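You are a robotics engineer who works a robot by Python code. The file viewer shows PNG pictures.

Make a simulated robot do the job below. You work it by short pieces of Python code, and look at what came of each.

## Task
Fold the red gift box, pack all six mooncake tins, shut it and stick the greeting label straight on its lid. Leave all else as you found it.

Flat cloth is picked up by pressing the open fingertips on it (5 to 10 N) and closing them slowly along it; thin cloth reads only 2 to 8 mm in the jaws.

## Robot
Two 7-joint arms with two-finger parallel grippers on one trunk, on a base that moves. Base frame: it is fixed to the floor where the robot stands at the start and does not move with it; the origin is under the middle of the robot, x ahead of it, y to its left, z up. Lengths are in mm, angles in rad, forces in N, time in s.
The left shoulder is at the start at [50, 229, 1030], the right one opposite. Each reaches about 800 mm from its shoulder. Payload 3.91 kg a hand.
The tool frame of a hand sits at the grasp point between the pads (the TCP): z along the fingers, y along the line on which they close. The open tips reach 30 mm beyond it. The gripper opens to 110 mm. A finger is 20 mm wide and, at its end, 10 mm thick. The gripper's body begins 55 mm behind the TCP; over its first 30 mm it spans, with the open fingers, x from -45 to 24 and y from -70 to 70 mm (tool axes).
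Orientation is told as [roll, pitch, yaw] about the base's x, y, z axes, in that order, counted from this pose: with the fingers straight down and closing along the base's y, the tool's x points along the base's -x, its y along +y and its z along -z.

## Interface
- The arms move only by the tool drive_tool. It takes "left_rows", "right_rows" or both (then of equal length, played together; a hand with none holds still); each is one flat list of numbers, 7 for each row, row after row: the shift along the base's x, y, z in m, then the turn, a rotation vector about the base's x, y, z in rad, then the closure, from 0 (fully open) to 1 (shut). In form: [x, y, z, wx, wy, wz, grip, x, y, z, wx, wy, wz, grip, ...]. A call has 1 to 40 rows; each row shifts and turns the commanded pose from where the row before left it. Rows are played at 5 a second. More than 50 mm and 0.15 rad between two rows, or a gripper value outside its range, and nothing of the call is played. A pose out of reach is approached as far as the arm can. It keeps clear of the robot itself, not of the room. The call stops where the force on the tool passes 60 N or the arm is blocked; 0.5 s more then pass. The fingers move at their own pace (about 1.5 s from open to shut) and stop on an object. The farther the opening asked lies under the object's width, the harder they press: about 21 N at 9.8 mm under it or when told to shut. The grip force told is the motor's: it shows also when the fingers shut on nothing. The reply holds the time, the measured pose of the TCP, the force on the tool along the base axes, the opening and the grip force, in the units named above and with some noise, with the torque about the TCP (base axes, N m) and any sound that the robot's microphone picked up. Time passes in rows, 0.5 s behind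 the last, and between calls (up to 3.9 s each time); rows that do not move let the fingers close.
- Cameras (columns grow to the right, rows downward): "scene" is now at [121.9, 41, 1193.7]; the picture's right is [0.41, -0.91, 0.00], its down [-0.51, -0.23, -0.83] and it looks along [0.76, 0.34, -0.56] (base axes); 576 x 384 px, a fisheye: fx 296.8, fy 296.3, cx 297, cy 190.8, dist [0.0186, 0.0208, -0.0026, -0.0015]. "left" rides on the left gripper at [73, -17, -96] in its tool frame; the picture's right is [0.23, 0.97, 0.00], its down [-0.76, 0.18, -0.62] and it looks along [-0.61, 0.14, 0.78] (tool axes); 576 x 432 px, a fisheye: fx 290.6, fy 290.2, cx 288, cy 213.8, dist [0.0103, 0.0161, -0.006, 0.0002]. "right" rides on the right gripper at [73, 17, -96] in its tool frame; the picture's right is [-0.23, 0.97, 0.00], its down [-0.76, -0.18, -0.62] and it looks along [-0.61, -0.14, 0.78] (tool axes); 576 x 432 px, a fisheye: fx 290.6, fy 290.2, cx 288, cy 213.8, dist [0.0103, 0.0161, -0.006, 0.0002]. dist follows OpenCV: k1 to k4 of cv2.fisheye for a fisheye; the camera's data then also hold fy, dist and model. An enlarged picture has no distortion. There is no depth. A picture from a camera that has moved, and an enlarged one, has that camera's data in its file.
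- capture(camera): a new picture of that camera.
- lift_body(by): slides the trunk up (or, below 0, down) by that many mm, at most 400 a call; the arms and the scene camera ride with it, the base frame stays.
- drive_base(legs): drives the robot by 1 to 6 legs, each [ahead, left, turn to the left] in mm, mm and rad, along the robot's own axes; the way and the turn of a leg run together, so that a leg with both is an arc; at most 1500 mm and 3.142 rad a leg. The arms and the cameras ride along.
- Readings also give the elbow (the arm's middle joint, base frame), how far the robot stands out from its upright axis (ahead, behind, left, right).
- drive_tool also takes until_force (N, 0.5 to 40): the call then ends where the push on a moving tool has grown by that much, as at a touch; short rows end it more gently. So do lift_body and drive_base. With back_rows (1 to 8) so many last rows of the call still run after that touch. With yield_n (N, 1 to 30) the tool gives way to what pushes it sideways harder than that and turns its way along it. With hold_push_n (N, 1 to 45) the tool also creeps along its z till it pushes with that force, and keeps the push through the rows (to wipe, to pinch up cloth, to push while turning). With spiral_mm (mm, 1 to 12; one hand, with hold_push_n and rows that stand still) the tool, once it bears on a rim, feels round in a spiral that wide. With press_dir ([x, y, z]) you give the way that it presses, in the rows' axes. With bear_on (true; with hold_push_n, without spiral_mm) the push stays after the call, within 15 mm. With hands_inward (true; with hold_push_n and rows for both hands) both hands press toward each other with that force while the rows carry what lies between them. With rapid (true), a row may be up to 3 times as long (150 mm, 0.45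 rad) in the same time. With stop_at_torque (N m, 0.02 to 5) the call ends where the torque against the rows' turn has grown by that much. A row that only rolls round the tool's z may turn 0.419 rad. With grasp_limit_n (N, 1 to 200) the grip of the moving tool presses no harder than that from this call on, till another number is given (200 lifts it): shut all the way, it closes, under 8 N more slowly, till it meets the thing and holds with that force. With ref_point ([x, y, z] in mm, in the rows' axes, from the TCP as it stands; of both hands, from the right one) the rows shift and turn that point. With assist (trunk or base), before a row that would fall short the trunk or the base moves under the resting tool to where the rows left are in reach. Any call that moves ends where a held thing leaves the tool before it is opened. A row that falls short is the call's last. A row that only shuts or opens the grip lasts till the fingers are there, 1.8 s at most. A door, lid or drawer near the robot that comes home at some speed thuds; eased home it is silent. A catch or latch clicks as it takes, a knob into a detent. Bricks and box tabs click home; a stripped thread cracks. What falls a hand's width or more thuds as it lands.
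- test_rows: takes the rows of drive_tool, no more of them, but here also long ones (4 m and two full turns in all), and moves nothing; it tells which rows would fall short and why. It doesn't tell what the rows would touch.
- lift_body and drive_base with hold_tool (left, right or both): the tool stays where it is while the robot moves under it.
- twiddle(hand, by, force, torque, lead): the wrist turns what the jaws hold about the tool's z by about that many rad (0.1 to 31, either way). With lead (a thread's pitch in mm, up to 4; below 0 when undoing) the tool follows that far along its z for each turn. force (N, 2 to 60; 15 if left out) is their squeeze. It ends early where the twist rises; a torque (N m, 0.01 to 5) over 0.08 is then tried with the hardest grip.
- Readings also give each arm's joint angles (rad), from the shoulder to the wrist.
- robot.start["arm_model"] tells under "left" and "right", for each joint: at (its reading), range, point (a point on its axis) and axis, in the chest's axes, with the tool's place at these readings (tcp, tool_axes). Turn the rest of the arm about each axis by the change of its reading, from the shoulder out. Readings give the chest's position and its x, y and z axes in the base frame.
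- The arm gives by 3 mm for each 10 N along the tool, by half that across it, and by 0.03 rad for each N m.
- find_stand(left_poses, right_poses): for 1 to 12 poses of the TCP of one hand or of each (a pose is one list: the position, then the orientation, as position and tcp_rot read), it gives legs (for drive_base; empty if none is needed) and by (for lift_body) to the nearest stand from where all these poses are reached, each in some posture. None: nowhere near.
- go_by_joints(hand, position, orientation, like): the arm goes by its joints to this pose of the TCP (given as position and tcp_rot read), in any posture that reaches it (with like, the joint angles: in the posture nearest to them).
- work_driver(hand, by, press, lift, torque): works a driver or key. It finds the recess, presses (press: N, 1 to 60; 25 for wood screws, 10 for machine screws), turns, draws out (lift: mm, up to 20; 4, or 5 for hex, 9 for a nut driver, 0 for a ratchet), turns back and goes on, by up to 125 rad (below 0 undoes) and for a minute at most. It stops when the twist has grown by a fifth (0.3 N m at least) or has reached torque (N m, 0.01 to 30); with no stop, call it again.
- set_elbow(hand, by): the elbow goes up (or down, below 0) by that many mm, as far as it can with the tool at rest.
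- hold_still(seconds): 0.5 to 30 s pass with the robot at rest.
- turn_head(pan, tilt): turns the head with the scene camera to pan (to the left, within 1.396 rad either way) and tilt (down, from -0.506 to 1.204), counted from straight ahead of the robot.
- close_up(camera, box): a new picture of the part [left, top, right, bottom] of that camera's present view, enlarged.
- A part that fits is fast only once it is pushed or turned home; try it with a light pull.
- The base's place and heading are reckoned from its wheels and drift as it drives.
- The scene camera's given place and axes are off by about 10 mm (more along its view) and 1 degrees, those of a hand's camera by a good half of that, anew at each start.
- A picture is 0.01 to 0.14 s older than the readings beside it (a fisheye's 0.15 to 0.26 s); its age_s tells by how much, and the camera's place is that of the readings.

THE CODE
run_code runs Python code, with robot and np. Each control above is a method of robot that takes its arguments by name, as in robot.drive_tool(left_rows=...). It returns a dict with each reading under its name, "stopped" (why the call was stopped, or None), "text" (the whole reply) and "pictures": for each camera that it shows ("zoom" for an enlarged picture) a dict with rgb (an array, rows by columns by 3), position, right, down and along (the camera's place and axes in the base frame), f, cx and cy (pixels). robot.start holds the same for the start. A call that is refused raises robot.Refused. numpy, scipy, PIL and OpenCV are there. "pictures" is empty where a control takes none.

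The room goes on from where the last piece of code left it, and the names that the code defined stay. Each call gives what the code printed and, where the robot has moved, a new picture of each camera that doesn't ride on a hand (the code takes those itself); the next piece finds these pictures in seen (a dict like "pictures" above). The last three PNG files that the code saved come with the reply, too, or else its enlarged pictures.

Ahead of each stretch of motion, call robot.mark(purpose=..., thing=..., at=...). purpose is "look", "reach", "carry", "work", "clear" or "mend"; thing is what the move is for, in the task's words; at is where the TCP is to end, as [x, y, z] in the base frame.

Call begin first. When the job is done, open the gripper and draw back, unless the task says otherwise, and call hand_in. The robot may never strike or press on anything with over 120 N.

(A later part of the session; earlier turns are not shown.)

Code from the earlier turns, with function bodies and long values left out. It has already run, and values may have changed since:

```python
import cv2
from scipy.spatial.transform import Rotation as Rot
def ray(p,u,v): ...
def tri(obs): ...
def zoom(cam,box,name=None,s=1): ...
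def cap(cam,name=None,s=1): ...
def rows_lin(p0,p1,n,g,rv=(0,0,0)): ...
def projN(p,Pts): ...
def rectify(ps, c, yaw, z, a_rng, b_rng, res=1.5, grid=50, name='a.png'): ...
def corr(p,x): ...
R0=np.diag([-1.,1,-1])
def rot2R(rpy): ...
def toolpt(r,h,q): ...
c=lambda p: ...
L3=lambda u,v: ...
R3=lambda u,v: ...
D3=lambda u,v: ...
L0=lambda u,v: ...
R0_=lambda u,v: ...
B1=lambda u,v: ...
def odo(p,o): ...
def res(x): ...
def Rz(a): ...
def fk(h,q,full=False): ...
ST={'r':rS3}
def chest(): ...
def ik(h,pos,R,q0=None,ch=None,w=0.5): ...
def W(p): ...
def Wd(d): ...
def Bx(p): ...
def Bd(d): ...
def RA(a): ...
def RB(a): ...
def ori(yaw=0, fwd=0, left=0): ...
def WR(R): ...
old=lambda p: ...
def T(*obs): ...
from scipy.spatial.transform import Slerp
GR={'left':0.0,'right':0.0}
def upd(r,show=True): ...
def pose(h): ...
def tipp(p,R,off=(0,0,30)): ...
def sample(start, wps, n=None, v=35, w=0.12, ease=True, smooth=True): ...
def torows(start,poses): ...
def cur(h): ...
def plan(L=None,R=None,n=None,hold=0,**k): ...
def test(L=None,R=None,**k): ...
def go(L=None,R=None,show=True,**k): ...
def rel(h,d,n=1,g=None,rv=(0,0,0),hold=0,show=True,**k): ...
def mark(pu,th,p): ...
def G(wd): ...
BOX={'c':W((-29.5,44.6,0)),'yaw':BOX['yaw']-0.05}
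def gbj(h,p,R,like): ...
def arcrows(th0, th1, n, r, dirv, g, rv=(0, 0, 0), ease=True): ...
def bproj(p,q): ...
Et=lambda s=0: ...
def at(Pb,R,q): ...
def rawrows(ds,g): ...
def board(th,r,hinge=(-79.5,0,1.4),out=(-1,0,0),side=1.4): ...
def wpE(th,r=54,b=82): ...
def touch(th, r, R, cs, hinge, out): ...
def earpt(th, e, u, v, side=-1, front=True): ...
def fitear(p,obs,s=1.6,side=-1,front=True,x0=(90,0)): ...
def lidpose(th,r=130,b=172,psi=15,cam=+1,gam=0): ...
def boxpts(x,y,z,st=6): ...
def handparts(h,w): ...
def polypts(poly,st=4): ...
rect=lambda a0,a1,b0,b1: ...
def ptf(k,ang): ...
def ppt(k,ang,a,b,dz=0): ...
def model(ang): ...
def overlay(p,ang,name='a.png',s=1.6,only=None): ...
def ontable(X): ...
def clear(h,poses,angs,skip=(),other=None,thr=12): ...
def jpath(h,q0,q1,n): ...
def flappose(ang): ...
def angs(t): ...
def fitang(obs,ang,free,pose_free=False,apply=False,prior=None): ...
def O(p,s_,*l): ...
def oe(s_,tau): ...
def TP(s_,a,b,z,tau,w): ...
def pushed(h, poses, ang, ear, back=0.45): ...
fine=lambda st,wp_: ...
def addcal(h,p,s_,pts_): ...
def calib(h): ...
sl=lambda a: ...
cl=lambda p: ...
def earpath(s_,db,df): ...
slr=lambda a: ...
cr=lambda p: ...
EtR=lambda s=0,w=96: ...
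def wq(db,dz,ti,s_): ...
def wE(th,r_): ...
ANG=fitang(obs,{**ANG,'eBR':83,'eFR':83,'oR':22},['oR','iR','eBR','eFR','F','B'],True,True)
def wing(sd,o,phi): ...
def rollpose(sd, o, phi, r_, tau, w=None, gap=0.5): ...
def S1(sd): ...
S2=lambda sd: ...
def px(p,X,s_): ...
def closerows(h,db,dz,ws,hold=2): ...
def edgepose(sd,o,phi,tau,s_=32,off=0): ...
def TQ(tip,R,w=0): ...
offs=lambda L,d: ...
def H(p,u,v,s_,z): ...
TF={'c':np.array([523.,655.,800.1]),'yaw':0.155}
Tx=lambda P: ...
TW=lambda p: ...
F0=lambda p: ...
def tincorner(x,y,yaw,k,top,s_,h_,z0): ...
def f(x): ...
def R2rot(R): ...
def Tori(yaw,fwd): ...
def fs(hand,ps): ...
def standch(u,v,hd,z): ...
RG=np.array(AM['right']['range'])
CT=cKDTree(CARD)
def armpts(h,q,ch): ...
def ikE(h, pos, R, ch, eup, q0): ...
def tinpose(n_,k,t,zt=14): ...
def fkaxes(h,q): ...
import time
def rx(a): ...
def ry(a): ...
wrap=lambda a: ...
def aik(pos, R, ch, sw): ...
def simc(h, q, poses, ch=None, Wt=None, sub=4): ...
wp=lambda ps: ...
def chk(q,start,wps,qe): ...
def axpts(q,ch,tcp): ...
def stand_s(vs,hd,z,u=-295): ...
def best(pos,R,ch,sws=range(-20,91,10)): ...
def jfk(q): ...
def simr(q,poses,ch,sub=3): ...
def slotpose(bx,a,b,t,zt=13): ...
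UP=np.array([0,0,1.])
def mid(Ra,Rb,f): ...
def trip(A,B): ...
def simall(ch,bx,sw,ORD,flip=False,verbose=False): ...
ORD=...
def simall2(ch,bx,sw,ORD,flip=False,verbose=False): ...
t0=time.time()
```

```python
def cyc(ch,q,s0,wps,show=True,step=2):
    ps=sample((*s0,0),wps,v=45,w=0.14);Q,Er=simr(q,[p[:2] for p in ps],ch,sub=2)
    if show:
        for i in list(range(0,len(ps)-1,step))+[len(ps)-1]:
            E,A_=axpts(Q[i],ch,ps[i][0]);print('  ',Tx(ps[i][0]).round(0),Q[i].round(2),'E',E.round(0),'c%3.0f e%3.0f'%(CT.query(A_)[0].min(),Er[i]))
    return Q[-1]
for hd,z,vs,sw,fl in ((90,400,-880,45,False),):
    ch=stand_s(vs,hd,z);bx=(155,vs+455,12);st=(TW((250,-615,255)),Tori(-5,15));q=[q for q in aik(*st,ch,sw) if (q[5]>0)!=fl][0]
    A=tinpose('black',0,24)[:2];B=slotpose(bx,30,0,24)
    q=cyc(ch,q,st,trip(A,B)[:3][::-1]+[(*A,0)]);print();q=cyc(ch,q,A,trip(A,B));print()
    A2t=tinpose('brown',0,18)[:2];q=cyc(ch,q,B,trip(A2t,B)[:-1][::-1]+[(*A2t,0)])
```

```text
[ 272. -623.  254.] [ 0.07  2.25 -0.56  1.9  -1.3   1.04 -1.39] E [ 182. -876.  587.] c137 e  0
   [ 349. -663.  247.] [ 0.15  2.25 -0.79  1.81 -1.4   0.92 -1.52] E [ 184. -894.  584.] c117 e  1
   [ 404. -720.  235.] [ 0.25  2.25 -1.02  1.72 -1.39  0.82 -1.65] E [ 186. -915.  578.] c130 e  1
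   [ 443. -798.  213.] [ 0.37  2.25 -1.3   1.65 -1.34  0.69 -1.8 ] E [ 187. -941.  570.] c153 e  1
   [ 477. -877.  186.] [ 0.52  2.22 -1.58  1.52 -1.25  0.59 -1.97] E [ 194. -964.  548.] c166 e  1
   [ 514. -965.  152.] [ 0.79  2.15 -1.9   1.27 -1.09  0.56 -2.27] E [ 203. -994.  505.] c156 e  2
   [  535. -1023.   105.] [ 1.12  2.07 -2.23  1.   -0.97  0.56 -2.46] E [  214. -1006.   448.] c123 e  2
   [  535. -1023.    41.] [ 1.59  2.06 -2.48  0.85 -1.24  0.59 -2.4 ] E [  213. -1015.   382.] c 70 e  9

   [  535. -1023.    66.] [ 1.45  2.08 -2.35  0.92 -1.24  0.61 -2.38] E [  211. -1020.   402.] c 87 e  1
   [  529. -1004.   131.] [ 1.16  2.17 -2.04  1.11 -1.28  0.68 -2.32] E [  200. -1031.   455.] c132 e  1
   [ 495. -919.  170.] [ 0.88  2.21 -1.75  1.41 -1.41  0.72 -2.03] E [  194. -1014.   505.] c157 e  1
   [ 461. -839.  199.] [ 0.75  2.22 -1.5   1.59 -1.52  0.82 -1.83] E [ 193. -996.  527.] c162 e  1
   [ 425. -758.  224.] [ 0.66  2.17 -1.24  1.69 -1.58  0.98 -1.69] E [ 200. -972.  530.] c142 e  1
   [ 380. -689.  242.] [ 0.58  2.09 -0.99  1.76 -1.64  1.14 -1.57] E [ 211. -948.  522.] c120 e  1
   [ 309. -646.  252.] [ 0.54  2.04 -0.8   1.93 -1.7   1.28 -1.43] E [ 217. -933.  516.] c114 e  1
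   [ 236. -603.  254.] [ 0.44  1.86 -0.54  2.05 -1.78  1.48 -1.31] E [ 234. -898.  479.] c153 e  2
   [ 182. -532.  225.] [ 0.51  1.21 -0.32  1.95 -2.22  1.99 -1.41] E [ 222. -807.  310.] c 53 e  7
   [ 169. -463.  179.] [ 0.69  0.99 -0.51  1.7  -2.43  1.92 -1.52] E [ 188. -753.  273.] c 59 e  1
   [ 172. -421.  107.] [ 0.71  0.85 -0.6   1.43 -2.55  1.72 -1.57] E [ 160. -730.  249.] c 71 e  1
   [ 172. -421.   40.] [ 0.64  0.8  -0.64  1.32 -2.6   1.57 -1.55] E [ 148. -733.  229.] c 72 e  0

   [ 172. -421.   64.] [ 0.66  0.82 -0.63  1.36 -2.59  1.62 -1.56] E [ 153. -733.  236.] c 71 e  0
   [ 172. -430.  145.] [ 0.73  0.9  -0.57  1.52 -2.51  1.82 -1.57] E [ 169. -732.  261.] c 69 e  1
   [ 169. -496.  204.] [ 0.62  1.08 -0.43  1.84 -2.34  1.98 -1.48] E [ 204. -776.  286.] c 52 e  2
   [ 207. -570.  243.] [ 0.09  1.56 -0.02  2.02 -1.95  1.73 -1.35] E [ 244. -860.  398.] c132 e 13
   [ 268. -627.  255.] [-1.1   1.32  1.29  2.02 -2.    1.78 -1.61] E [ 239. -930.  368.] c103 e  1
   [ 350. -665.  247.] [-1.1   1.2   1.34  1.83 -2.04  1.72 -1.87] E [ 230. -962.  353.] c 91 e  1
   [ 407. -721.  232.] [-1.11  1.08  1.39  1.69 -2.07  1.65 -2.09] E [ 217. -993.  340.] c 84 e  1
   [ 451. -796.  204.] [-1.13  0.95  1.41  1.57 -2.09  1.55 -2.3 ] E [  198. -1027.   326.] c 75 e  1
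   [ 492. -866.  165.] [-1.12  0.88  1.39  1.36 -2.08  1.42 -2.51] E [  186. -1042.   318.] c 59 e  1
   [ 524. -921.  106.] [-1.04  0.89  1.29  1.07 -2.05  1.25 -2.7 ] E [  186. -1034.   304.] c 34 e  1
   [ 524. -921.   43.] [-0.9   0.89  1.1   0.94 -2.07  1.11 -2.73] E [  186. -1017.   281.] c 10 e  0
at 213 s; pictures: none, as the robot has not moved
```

```python
def trip(A,B,via=(255,-610,250)):
    a,b=Tx(A[0]),Tx(B[0])
    return [(A[0]+UP*60,A[1],0),(TW((0.5*a[0]+0.5*430,0.45*a[1]+0.55*-760,175)),mid(A[1],B[1],.2),0),(TW((375,-670,238)),mid(A[1],B[1],.5),0),(TW(via),mid(A[1],B[1],.8),0),(TW((b[0]+0,0.55*b[1]+0.45*-560,195)),B[1],0),(B[0]+UP*80,B[1],0),(B[0],B[1],0)]
def simall3(ch,bx,sw,ORD,flip=False,lim=60):
    st=(TW((255,-610,250)),Tori(-5,15));qs=[q for q in aik(*st,ch,sw) if (q[5]>0)!=flip]
    if not qs: return None
    q=qs[0];out=[];prevB=None;sc=999
    for n_,k,t,a,b in ORD:
        A=tinpose(n_,k,t)[:2];B=slotpose(bx,a,b,t)
        if prevB is None: back=trip(A,B)[:3][::-1]+[(*A,0)];s0=st
        else: back=trip(A,prevB)[:-1][::-1]+[(*A,0)];s0=prevB
        ps=sample((*s0,0),back,v=45,w=0.14);n1=len(ps);ps+=sample((*A,0),trip(A,B),v=45,w=0.14)
        Q,Er=simr(q,[p[:2] for p in ps],ch,sub=2);q=Q[-1];prevB=B
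        C_=np.array([CT.query(axpts(Q[i],ch,ps[i][0])[1])[0].min() for i in range(len(ps))])
        mg=np.minimum(Q-RG[:,0],RG[:,1]-Q);c1=C_[max(n1-6,0):n1+6].min();c2=C_[n1+6:].min();sc=min(sc,C_.min())
        out.append('%s c%3.0f/%3.0f e%2.0f m%.2f(j%d)'%(n_[:3],c1,c2,Er.max(),mg.min(),mg.min(0).argmin()+1))
        if Er.max()>10 or C_.min()<lim: return None
    return sc,' | '.join(out)
ORD=[('black',0,25,30,0),('brown',0,20,30,68),('pink',0,22,30,-68),('orange',-1,0,-34,68),('beige',-1,0,-34,0),('green',-1,0,-34,-68)]
t0=time.time();res=[]
for hd in (60,66,72,78):
  for z in (435,460):
   for vs in (-870,-910):
    for sw in (82,92,102):
        s_=simall3(stand_s(vs,hd,z),(155,vs+470,12),sw,ORD,lim=45)
        if s_: res.append((s_[0],hd,z,vs,sw,s_[1]))
for x in sorted(res,reverse=True)[:14]: print(round(x[0]),*x[1:])
print(time.time()-t0)
```

```text
78 72 460 -910 92 bla c 96/112 e 9 m0.15(j3) | bro c103/114 e 5 m0.26(j7) | pin c 79/ 95 e 3 m0.41(j6) | ora c105/136 e 3 m0.46(j6) | bei c 96/126 e 4 m0.14(j3) | gre c 78/ 93 e 4 m0.02(j3)
76 60 460 -870 82 bla c 76/113 e 9 m0.01(j3) | bro c 92/116 e 8 m0.02(j3) | pin c 82/118 e 3 m0.12(j3) | ora c103/137 e 4 m0.01(j3) | bei c 86/136 e 5 m0.02(j3) | gre c 83/106 e 7 m0.00(j3)
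75 72 435 -910 92 bla c 94/106 e 8 m0.11(j3) | bro c 97/114 e 4 m0.34(j6) | pin c 75/ 80 e 2 m0.32(j6) | ora c 98/136 e 3 m0.36(j6) | bei c 88/104 e 3 m0.36(j3) | gre c 75/ 76 e 3 m0.22(j3)
70 66 435 -910 92 bla c 86/111 e 4 m0.34(j3) | bro c 90/114 e 3 m0.38(j6) | pin c 70/ 85 e 2 m0.36(j6) | ora c 92/136 e 2 m0.40(j6) | bei c 85/111 e 3 m0.40(j3) | gre c 73/ 82 e 3 m0.21(j3)
69 60 460 -870 92 bla c 72/113 e 5 m0.32(j7) | bro c 84/116 e 4 m0.15(j7) | pin c 69/ 99 e 2 m0.40(j6) | ora c 91/137 e 3 m0.42(j4) | bei c 88/134 e 3 m0.45(j3) | gre c 84/102 e 6 m0.09(j3)
69 66 460 -910 92 bla c 88/112 e 5 m0.38(j6) | bro c 94/114 e 4 m0.32(j7) | pin c 69/ 94 e 2 m0.40(j6) | ora c 97/136 e 3 m0.45(j6) | bei c 94/124 e 3 m0.41(j3) | gre c 88/ 91 e 5 m0.09(j3)
69 60 435 -870 92 bla c 74/113 e 5 m0.35(j6) | bro c 81/116 e 4 m0.23(j7) | pin c 69/ 90 e 2 m0.37(j6) | ora c 85/137 e 3 m0.42(j6) | bei c 79/121 e 3 m0.41(j3) | gre c 71/ 90 e 4 m0.15(j3)
64 78 460 -910 102 bla c 99/ 90 e 6 m0.19(j6) | bro c107/ 95 e 4 m0.20(j6) | pin c 64/ 75 e 3 m0.17(j6) | ora c110/ 95 e 3 m0.20(j6) | bei c109/ 86 e 4 m0.19(j6) | gre c103/ 74 e 5 m0.18(j6)
64 78 435 -910 92 bla c 99/ 90 e 7 m0.04(j3) | bro c104/ 97 e 3 m0.22(j6) | pin c 72/ 66 e 2 m0.19(j6) | ora c105/ 98 e 3 m0.25(j6) | bei c102/ 88 e 2 m0.25(j6) | gre c 94/ 64 e 3 m0.24(j6)
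62 72 460 -870 102 bla c 90/ 77 e 5 m0.14(j6) | bro c101/ 82 e 3 m0.10(j7) | pin c 62/ 70 e 4 m0.12(j6) | ora c106/ 78 e 4 m0.13(j6) | bei c105/ 73 e 5 m0.12(j6) | gre c100/ 68 e 6 m0.12(j6)
60 66 435 -870 92 bla c 86/113 e 9 m0.12(j3) | bro c 92/116 e 5 m0.22(j7) | pin c 81/ 91 e 3 m0.37(j6) | ora c 93/137 e 3 m0.41(j6) | bei c 78/122 e 3 m0.21(j3) | gre c 60/ 91 e 3 m0.12(j3)
59 78 435 -910 102 bla c 99/ 74 e 5 m0.12(j6) | bro c104/ 78 e 3 m0.13(j6) | pin c 62/ 63 e 3 m0.10(j6) | ora c107/ 75 e 3 m0.12(j6) | bei c106/ 68 e 4 m0.10(j6) | gre c100/ 59 e 8 m0.07(j6)
59 60 435 -910 92 bla c 75/112 e 4 m0.36(j6) | bro c 79/114 e 3 m0.38(j7) | pin c 59/ 87 e 2 m0.37(j6) | ora c 82/136 e 2 m0.41(j6) | bei c 80/113 e 2 m0.42(j6) | gre c 75/ 84 e 3 m0.38(j3)
58 60 460 -910 92 bla c 76/112 e 4 m0.39(j6) | bro c 82/114 e 3 m0.32(j7) | pin c 58/ 96 e 2 m0.37(j4) | ora c 88/136 e 2 m0.42(j4) | bei c 87/126 e 2 m0.47(j6) | gre c 84/ 93 e 4 m0.37(j3)
18.854154586791992
at 213 s; pictures: none, as the robot has not moved
```

```python
trip.__defaults__=((255,-618,262),)
for hd,z,vs,sw in ((69,455,-885,88),(69,455,-895,92),(66,455,-885,86),(69,440,-885,88)):
    for bx in ((158,-410,5),(158,-425,5)):
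        print(hd,z,vs,sw,bx,simall3(stand_s(vs,hd,z),bx,sw,ORD,lim=45))
```

```text
69 455 -885 88 (158, -410, 5) None
69 455 -885 88 (158, -425, 5) None
69 455 -895 92 (158, -410, 5) None
69 455 -895 92 (158, -425, 5) (np.float64(76.61338671709574), 'bla c 92/116 e 8 m0.21(j3) | bro c 99/119 e 5 m0.24(j7) | pin c 79/ 97 e 3 m0.34(j6) | ora c101/141 e 3 m0.34(j4) | bei c 92/127 e 4 m0.20(j3) | gre c 77/ 94 e 4 m0.02(j3)')
66 455 -885 86 (158, -410, 5) None
66 455 -885 86 (158, -425, 5) None
69 440 -885 88 (158, -410, 5) None
69 440 -885 88 (158, -425, 5) None
at 213 s; pictures: none, as the robot has not moved
```

```python
def both(d,n,g=None,hold=0,prof=None,**k):
    prof=prof or [np.array(d,float)/n]*n
    rows={}
    for h in('left','right'):
        if g is not None: GR[h]=g
        rows[h+'_rows']=[float(x) for s_ in prof for x in [*(Wd(s_)/1000),0,0,0,GR[h]]]+[0,0,0,0,0,0,GR[h]]*hold
    return upd(robot.drive_tool(**rows,**k))
robot.mark(purpose='carry',thing='red gift box',at=[float(x) for x in TW((178,-551,34)).round(0)])
r=both(None,4,prof=[(0,0,8),(2,0,11),(8,0,8),(9,0,3)])
r=upd(robot.drive_base(legs=[[-59.5,-324.6,0.096]]))
print(r['robot x, y, heading'],Tx([*r['robot x, y, heading'][:2],800]))
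p=cap('scene','a.png',1.7)
```

```text
t 214.4 stopped: None
  left tcp [ 20.8 118.9  54.3] tip [ 20.6 119.1  24.3] z [-0.01  0.01 -1.  ] F [ 1.4  2.6 -0.5] w 9.1 gF 21.0 q [ 1.93  0.29 -1.99  1.62 -1.23  1.26 -1.98] elb [-109.  374.  330.]
  right tcp [  19.4 -121.2   52.6] tip [  19.4 -121.4   22.6] z [-0.   -0.01 -1.  ] F [-0.5 -2.8 -0.4] w 8.9 gF 21.3 q [ 1.34  0.82 -1.25  1.87 -1.68  1.78 -2.07] elb [-140. -367.  186.]
  > left joints allow a turn about the tool's z of: [1.047, -5.236]
  > right joints allow a turn about the tool's z of: [5.061, -0.873]
  > stops so far: 1
t 217.9 stopped: None
  left tcp [ -15.5 -175.7   53.3] tip [ -15.8 -175.6   23.3] z [-0.01  0.   -1.  ] F [ 0.6  2.6 -0.8] w 9.1 gF 21.1 q [ 1.93  0.28 -1.99  1.62 -1.23  1.26 -1.98] elb [-167.   67.  330.]
  right tcp [   5.6 -412.9   52.3] tip [   5.6 -413.2   22.3] z [-0.   -0.01 -1.  ] F [-0.2 -3.2 -0.4] w 8.9 gF 21.2 q [ 1.34  0.82 -1.25  1.87 -1.68  1.77 -2.07] elb [-129. -676.  189.]
  > stops so far: 1
[298.9, 171.1, 0.358] [-2.96117914e+02 -4.43502199e+02 -1.00000000e-01]
at 218 s; pictures: scene, a.png
```

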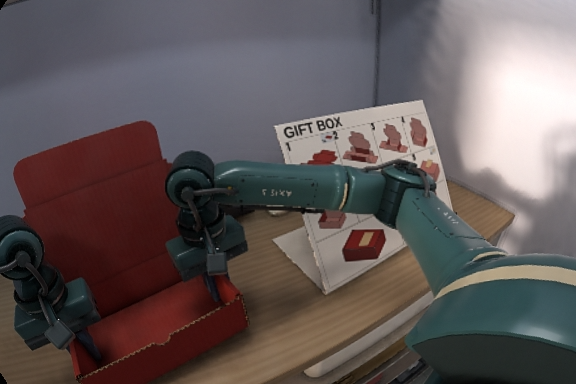

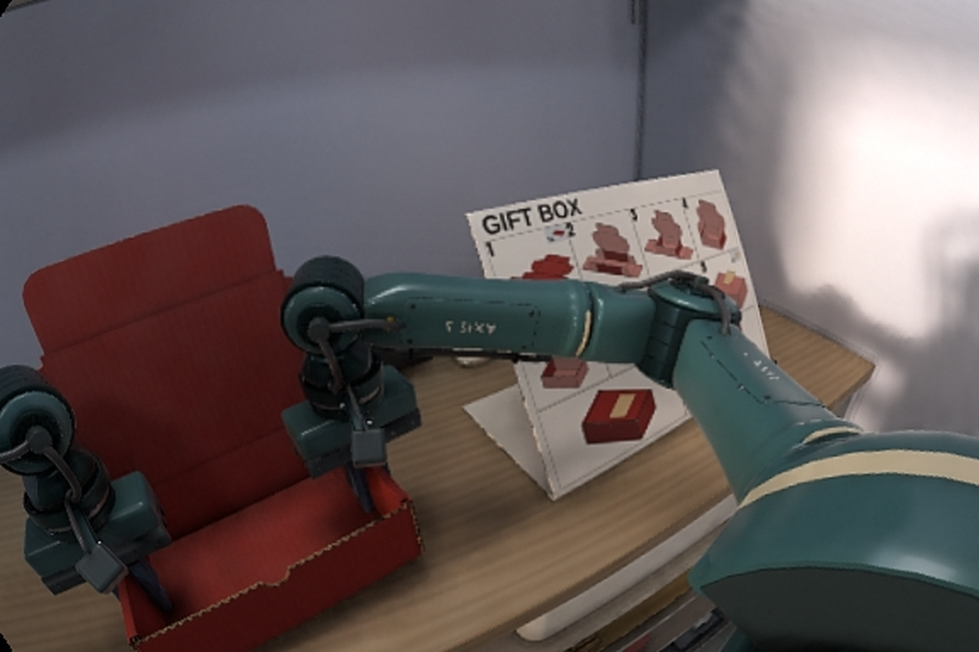

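```python
def box_from_hands(l=(1.3,119.1),r_=(1.4,-121.3)):
    L=np.array(ST['r']['left_position']);R=np.array(ST['r']['right_position']);d=L-R
    BOX['yaw']=np.arctan2(d[1],d[0])-np.arctan2(l[1]-r_[1],l[0]-r_[0]);m=(L+R)/2-Rz(BOX['yaw'])@[(l[0]+r_[0])/2,(l[1]+r_[1])/2,0];BOX['c']=np.array([m[0],m[1],800.1])
    print('box',Tx(BOX['c']).round(1),np.degrees(BOX['yaw']-TF['yaw']).round(1))
box_from_hands()
r=both(None,3,prof=[(0,0,-9),(0,0,-7),(0,0,-4)])
box_from_hands()
if min(r['left_wrist_force'][2],r['right_wrist_force'][2])>-1.5 and max(pose('left')[0][2],pose('right')[0][2])<36:
    robot.mark(purpose='clear',thing='red gift box',at=[float(x) for x in W((0,-121,255)).round(0)])
    r=both((0,0,0),1,g=G(26))
    z=zoom('scene',[30,200,270,384],'b.png',1.5)
    r=upd(robot.lift_body(by=220))
    p=cap('scene','a.png',1.7)
```

```text
box [ 157.3 -432.4    0. ] 9.1
t 218.7 stopped: None
  left tcp [  2.3 117.3  34.2] tip [  2.3 117.5   4.2] z [ 0.    0.01 -1.  ] F [0.6 2.6 2.3] w 9.1 gF 20.8 q [ 1.9   0.28 -2.01  1.63 -1.26  1.23 -1.96] elb [-126.  374.  323.]
  right tcp [   0.4 -121.7   33.2] tip [   0.5 -121.9    3.2] z [ 0.   -0.01 -1.  ] F [-0.9 -3.9  0.9] w 8.9 gF 21.1 q [ 1.31  0.82 -1.26  1.88 -1.72  1.73 -2.07] elb [-163. -369.  178.]
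  > left joints allow a turn about the tool's z of: [1.047, -5.236]
  > right joints allow a turn about the tool's z of: [5.061, -0.873]
  > stops so far: 1
box [ 157.5 -433.5    0. ] 8.6
t 220.5 stopped: None
  left tcp [ -0.7 119.5  34.2] tip [ -0.7 119.7   4.2] z [-0.    0.01 -1.  ] F [ 0.2  0.3 -0.1] w 26.1 gF 0.1 q [ 1.9   0.28 -2.01  1.64 -1.26  1.23 -1.96] elb [-130.  374.  320.]
  right tcp [   1.1 -119.6   32.7] tip [   1.  -119.7    2.7] z [-0. -0. -1.] F [ 0.7 -0.1  3.2] w 26.1 gF 0.0 q [ 1.31  0.82 -1.26  1.87 -1.71  1.73 -2.07] elb [-156. -370.  179.]
  > left joints allow a turn about the tool's z of: [1.047, -5.236]
  > right joints allow a turn about the tool's z of: [5.061, -0.873]
  > stops so far: 1
t 223.6 stopped: None
  left tcp [ -0.9 119.7 253. ] tip [ -0.9 119.9 223. ] z [-0.    0.01 -1.  ] F [0.1 0.6 0. ] w 26.1 gF 0.1 q [ 1.9   0.28 -2.01  1.63 -1.26  1.23 -1.96] elb [-128.  372.  539.]
  right tcp [   1.5 -119.   253.1] tip [   1.4 -119.2  223.1] z [-0.   -0.01 -1.  ] F [-0.1 -0.4 -0.5] w 26.1 gF 0.1 q [ 1.31  0.82 -1.26  1.88 -1.71  1.74 -2.07] elb [-156. -369.  394.]
  > stops so far: 1
at 224 s; pictures: scene, b.png, a.png
```

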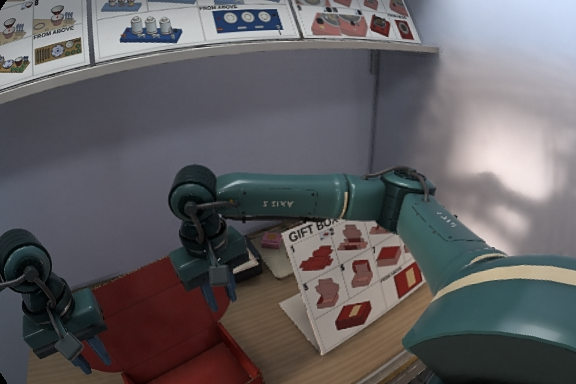

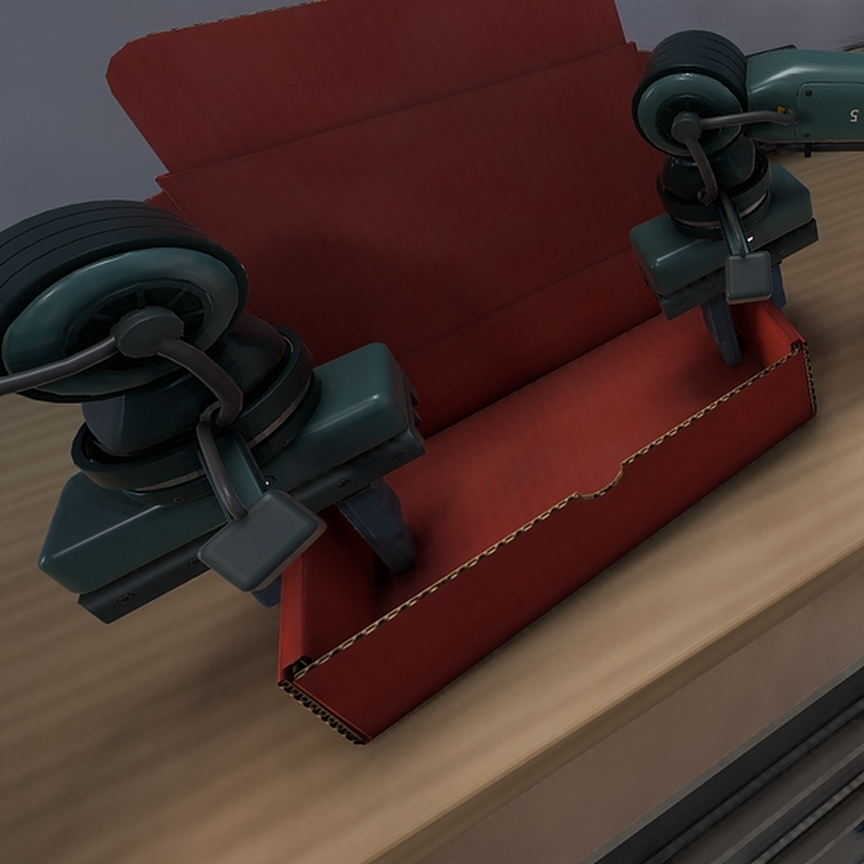

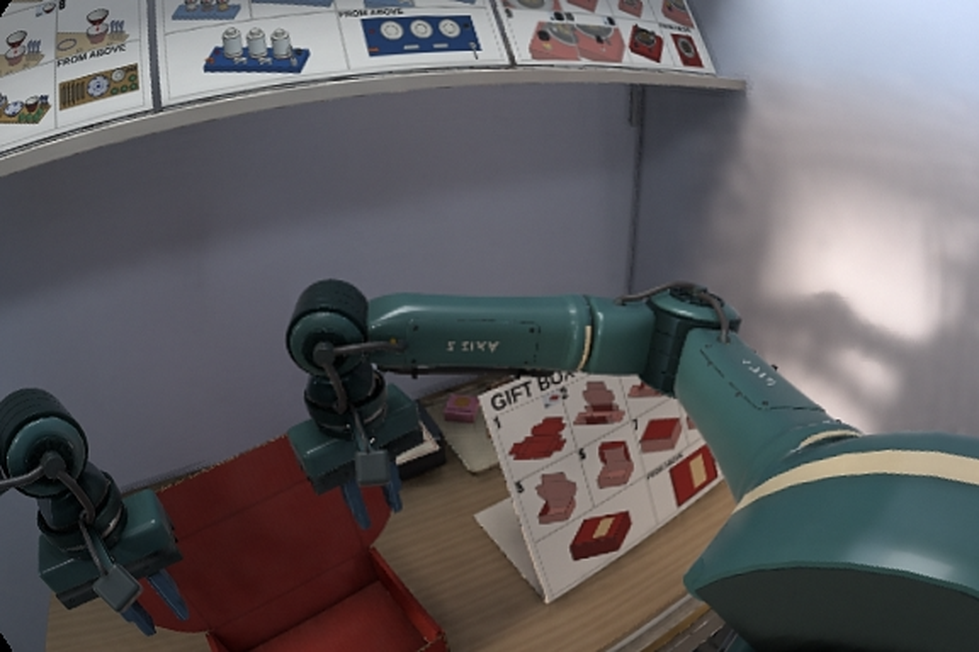

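```python
PS=c(p)
for uv in((745,84),(400,75),(100,135)):
    d=ray(PS,(uv[0]+.5)/1.7-.5,(uv[1]+.5)/1.7-.5);o_=Tx(PS['position']);dT=Rz(-TF['yaw'])@d
    print(o_.round(0),[(o_+dT*(u-o_[0])/dT[0]).round(0) for u in (350,450)])
z1=zoom('scene',[235,200,435,370],'a.png',1.7)
print(Tx(H(PS,548,602,1.7,800)).round(0),Tx(H(PS,475,515,1.7,802)).round(0),Tx(H(PS,479,394,1.7,1067)).round(0))
```

```text
[-174. -500.  623.] [array([  350., -1313.,   615.]), array([  450., -1468.,   613.])]
[-174. -500.  623.] [array([ 350., -691.,  621.]), array([ 450., -727.,  621.])]
[-174. -500.  623.] [array([ 350., -386.,  614.]), array([ 450., -364.,  613.])]
[ 104. -721.   -0.] [ 293. -714.    2.] [ 251. -714.  267.]
at 224 s; pictures: a.png
```

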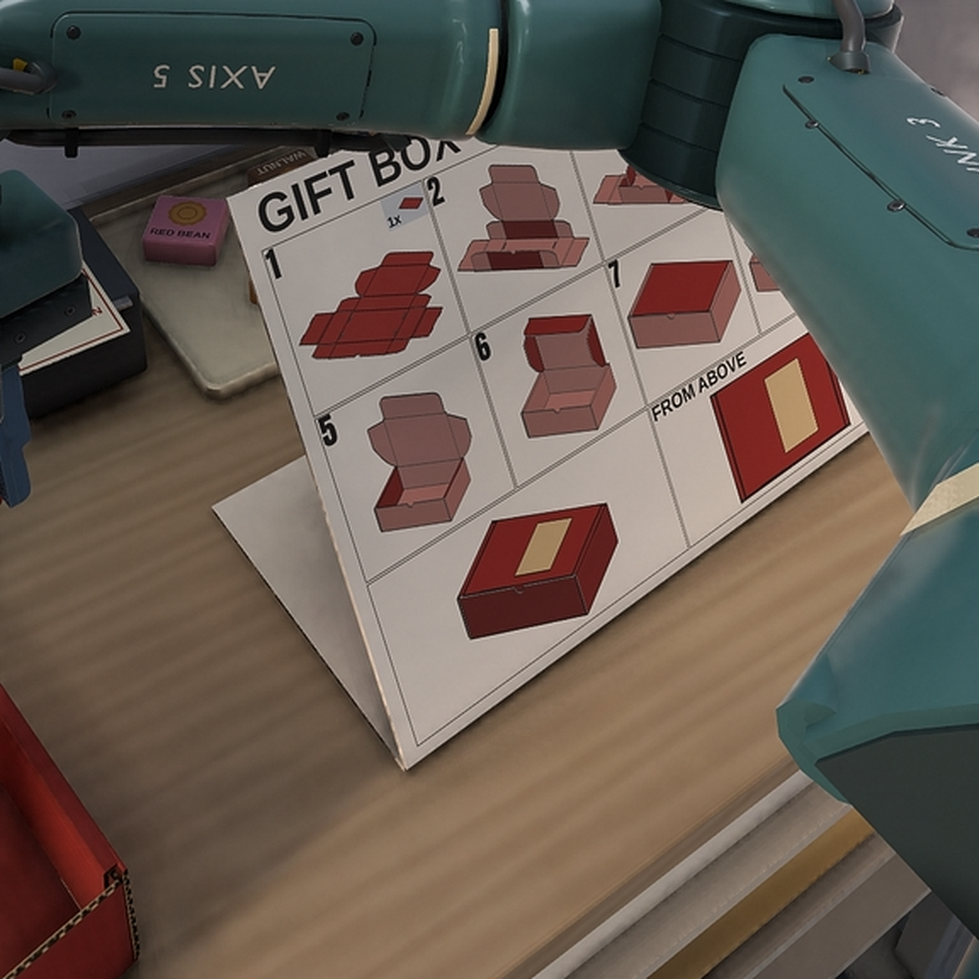

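```python
Hm=cv2.getPerspectiveTransform(np.float32([(604,690),(720,626),(764,776),(653,853)]),np.float32([(81,126),(81,-126),(-81,-126),(-81,126)]))
print(cv2.perspectiveTransform(np.float32([[(661,683),(698,666),(729,774),(693,796)]]),Hm).round(0))
def legto(u,v,hd):
    x,y,h=ST['r']['robot x, y, heading'];D=Rz(-h)@(TW((u,v,0))-[x,y,800.1]);th=np.radians(hd)+TF['yaw']-h
    l=Rz(-th/2)@D*((th/2)/np.sin(th/2) if abs(th)>1e-4 else 1);return [float(l[0]),float(l[1]),float(th)]
def where():
    x,y,h=ST['r']['robot x, y, heading'];cp,cR=chest();print('robot',Tx([x,y,800.1])[:2].round(0),np.degrees(h-TF['yaw']).round(1),'shoulder R',Tx(cp+cR@[50,-229,0]).round(0),'L',Tx(cp+cR@[50,229,0]).round(0))
lg=legto(-298,-870,69);print(lg)
robot.mark(purpose='reach',thing='mooncake tins',at=[float(x) for x in TW((58,-525,253)).round(0)])
r=upd(robot.drive_base(legs=[lg]));where()
r=upd(robot.turn_head(pan=-0.72,tilt=0.8),False)
p=cap('scene','a.png',1.7)
```

```text
[[[ 60.  21.]
  [ 56. -59.]
  [-58. -57.]
  [-56.  24.]]]
[-289.1546466488889, -337.78791769075013, 1.0012771838760872]
t 227.2 stopped: None
  left tcp [-317.2   44.2  254.5] tip [-317.4   44.3  224.5] z [-0.01  0.   -1.  ] F [0.1 0.1 0.7] w 26.1 gF 0.1 q [ 1.9   0.28 -2.01  1.64 -1.26  1.23 -1.96] elb [-596.   81.  538.]
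  right tcp [-117.5  -89.5  252.1] tip [-117.4  -89.7  222.1] z [ 0.   -0.01 -1.  ] F [-0.4 -0.2 -0.5] w 26.1 gF 0.1 q [ 1.31  0.82 -1.26  1.87 -1.71  1.74 -2.07] elb [  -1. -361.  396.]
  > stops so far: 1
robot [-299. -870.] 67.2 shoulder R [ -71. -911.  450.] L [-494. -735.  450.]
at 228 s; pictures: scene, a.png
```

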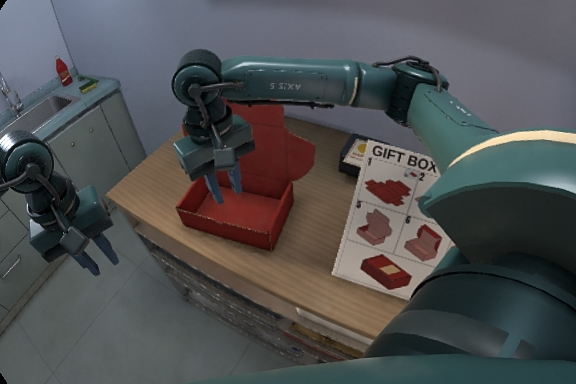

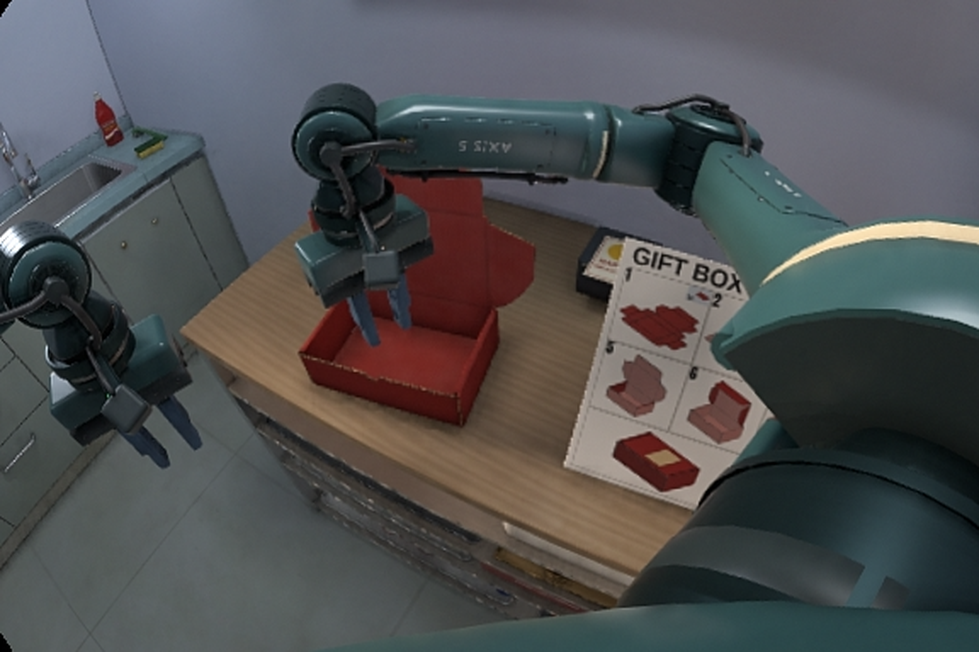

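```python
z1=zoom('scene',[165,90,325,260],'a.png',1.7)
z2=zoom('scene',[310,120,470,310],'b.png',1.7)
r_=cap('right','c.png',1.6)
overlay(c(z1),ANG,'d.png',1.7,only=['base','F','B','oL','oR','lid','fR','tuck'])
```

```text
at 228 s; pictures: b.png, c.png, d.png
```

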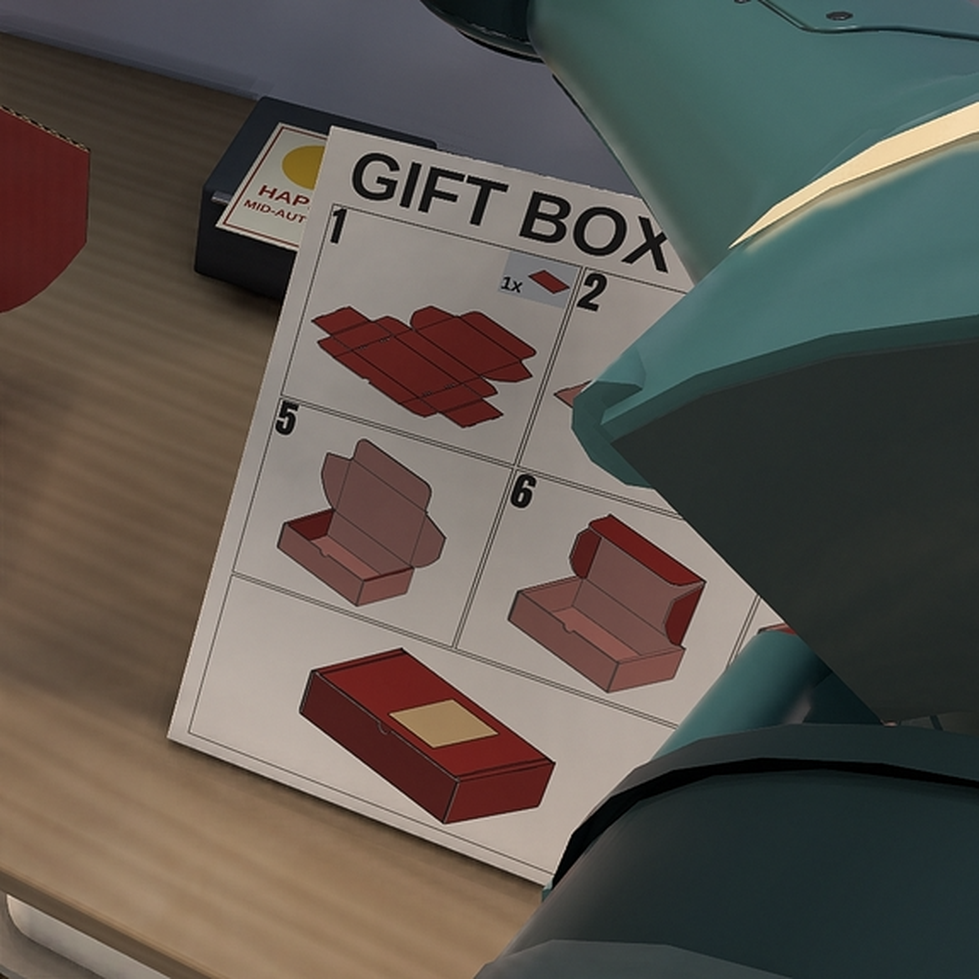

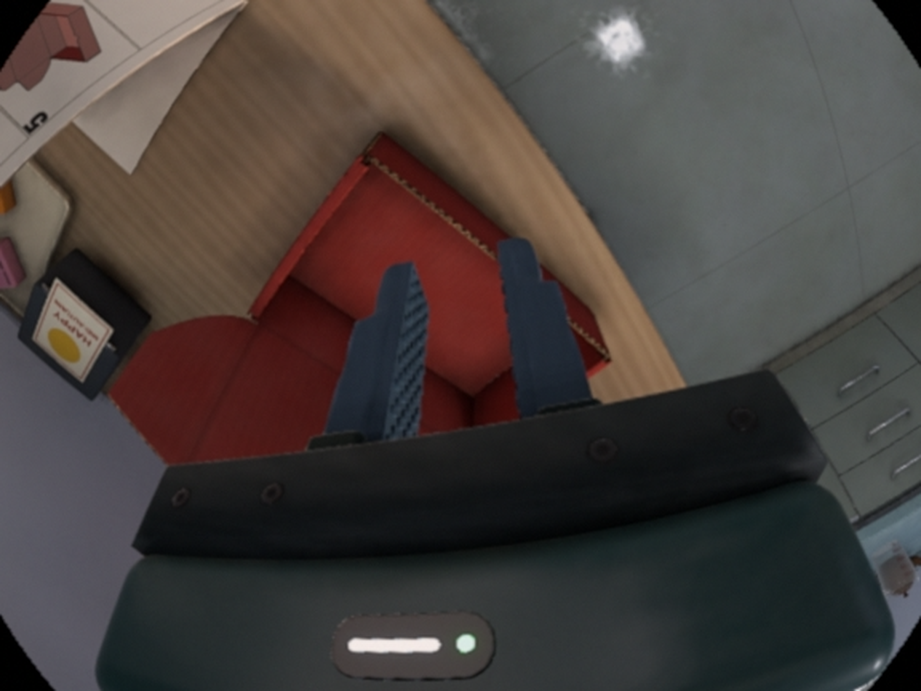

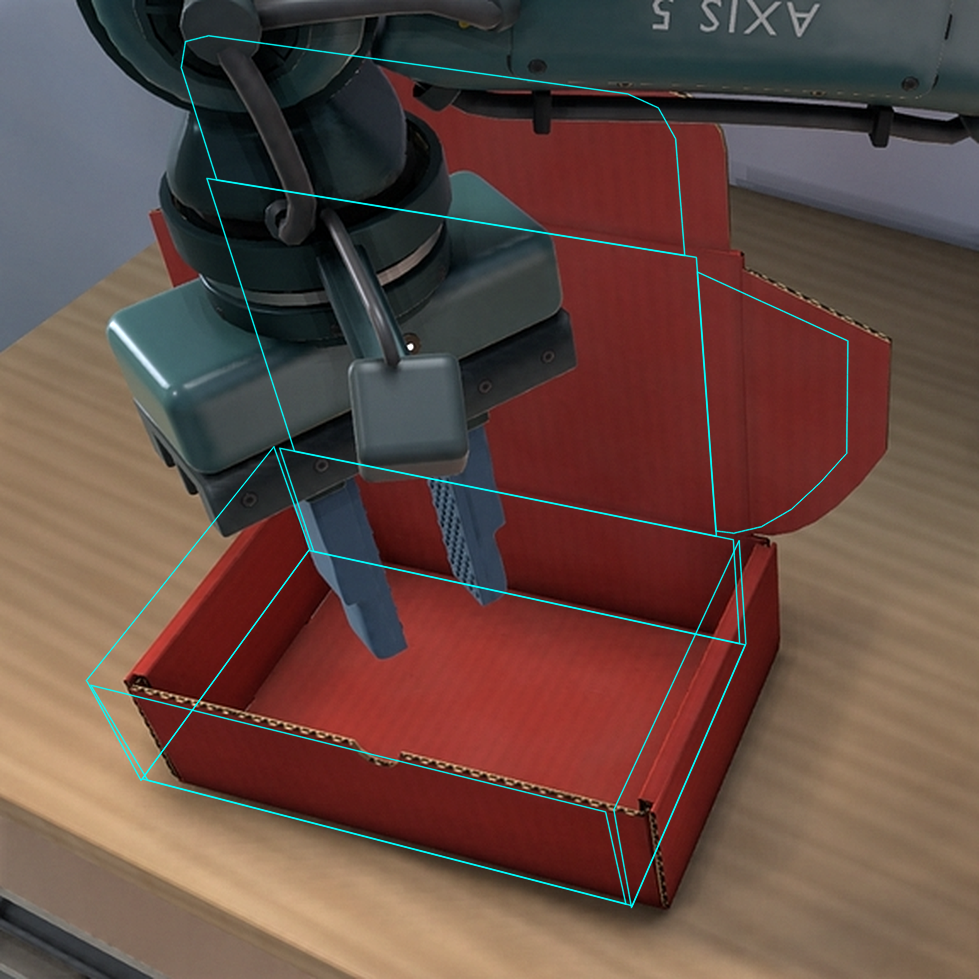

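```python
ob=O(z1,1.7,('oL',-80.5,198,-1.4,125,681),('oL',-80.5,124.5,-1.4,180,780),('oR',-80.5,-198,-1.4,657,808),('oR',-80.5,-124.5,-1.4,669,907),('oR',80.5,-198,-1.4,776,544),('oR',80.5,-124.5,-1.4,779,647),('lid',308,-113,1.4,741,254),('fR',280,-177,1.4,890,341),('fR',220,-177,1.4,887,448))
A=fitang(ob,ANG,['lid','fR'],pose_free=True)
print('card BL',Tx(H(c(z2),168,738,1.7,801)).round(0),'B',Tx(H(c(z2),540,882,1.7,801)).round(0),'TL',Tx(H(c(z2),330,127,1.7,1067)).round(0),'T',Tx(H(c(z2),630,192,1.7,1067)).round(0),'label FL',Tx(H(c(z2),216,225,1.7,877)).round(0),'edge',Tx(H(c(z2),0,865,1.7,800)).round(0))
P,R=pose('right');w=ST['r']['right_grip_width']
for y in (w/2,w/2+10,-w/2,-w/2-10): print(y,px(c(z1),P+R@[10,y,30],1.7))
zr=zoom('right',[130,50,410,270],'a.png',1.7)
zr2=zoom('right',[0,0,200,260],'b.png',1.7)
```

```text
{'lid': -1.1, 'fR': -0.4, 'da': 4.8, 'db': -16.5, 'mrad': -2.8} [-3. -3. -6. -1.  1.  3.  3.  1.  2. -3.  3. -3. -1.  1.  1. -3. -0.  4.]
card BL [ 103. -731.    1.] B [ 108. -907.    1.] TL [ 248. -728.  267.] T [ 254. -844.  267.] label FL [ 388. -649.   77.] edge [  13. -684.   -0.]
13.05 [403. 648.]
23.05 [375. 664.]
-13.05 [474. 609.]
-23.05 [500. 595.]
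at 228 s; pictures: a.png, b.png
```

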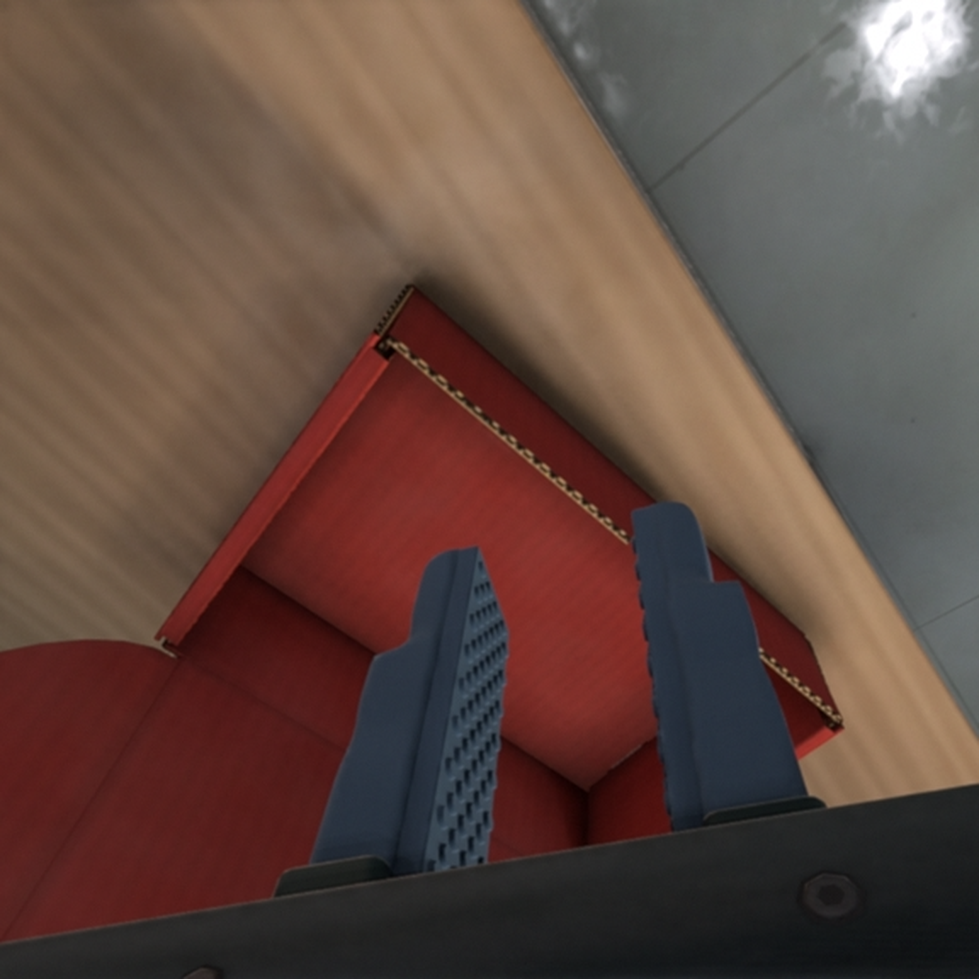

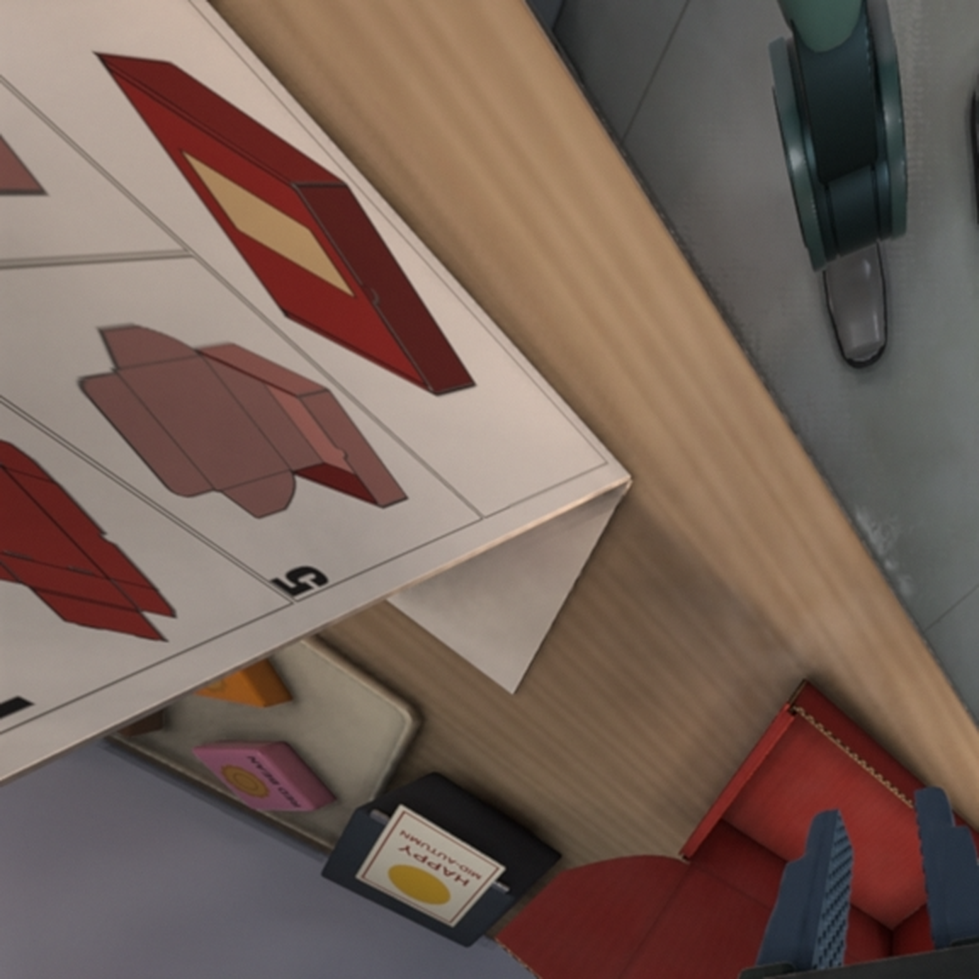

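```python
def CR(z): 
    q=cr(z);q['cam']='right';return q
ob=O(CR(zr),1.7,('oR',-80.5,-198,-1.4,374,335),('oR',-80.5,-124.5,-1.4,410,285),('oR',80.5,-198,-1.4,155,639),('oL',-80.5,198,-1.4,844,724),('oL',-80.5,124.5,-1.4,808,634),('base',78.1,116.1,1.4,587,790),('B',152.5,-113,0,178,657))
A=fitang(ob,ANG,['B'],pose_free=True)
Z=CR(zr2)
for nm,uv,z_ in(('cardBL',(631,482),801),('plate',(513,693),802),('labFL',(504,868),877),('labFR',(400,803),877),('labBR',(356,877),877),('labBL',(453,928),877),('pink',(193,748),826),('pink',(258,750),826),('pink',(316,811),826),('pink',(250,808),826),('edge',(530,0),800),('edge',(850,520),800)): print(nm,Tx(H(Z,*uv,1.7,z_)).round(0))
```

```text
{'B': 86.5, 'da': 3.9, 'db': -8.1, 'mrad': -0.3} [ 1.  2. -2. -5.  1.  0. -1.  3. -2. -1. -3. -4.  4.  3.]
cardBL [ 104. -723.    1.]
plate [ 291. -718.    2.]
labFL [ 385. -640.   77.]
labFR [ 379. -715.   77.]
labBR [ 494. -717.   77.]
labBL [ 501. -642.   77.]
pink [ 517. -857.   26.]
pink [ 478. -823.   26.]
pink [ 515. -781.   26.]
pink [ 557. -819.   26.]
edge [   5. -823.   -0.]
edge [  11. -624.   -0.]
at 228 s; pictures: none, as the robot has not moved
```

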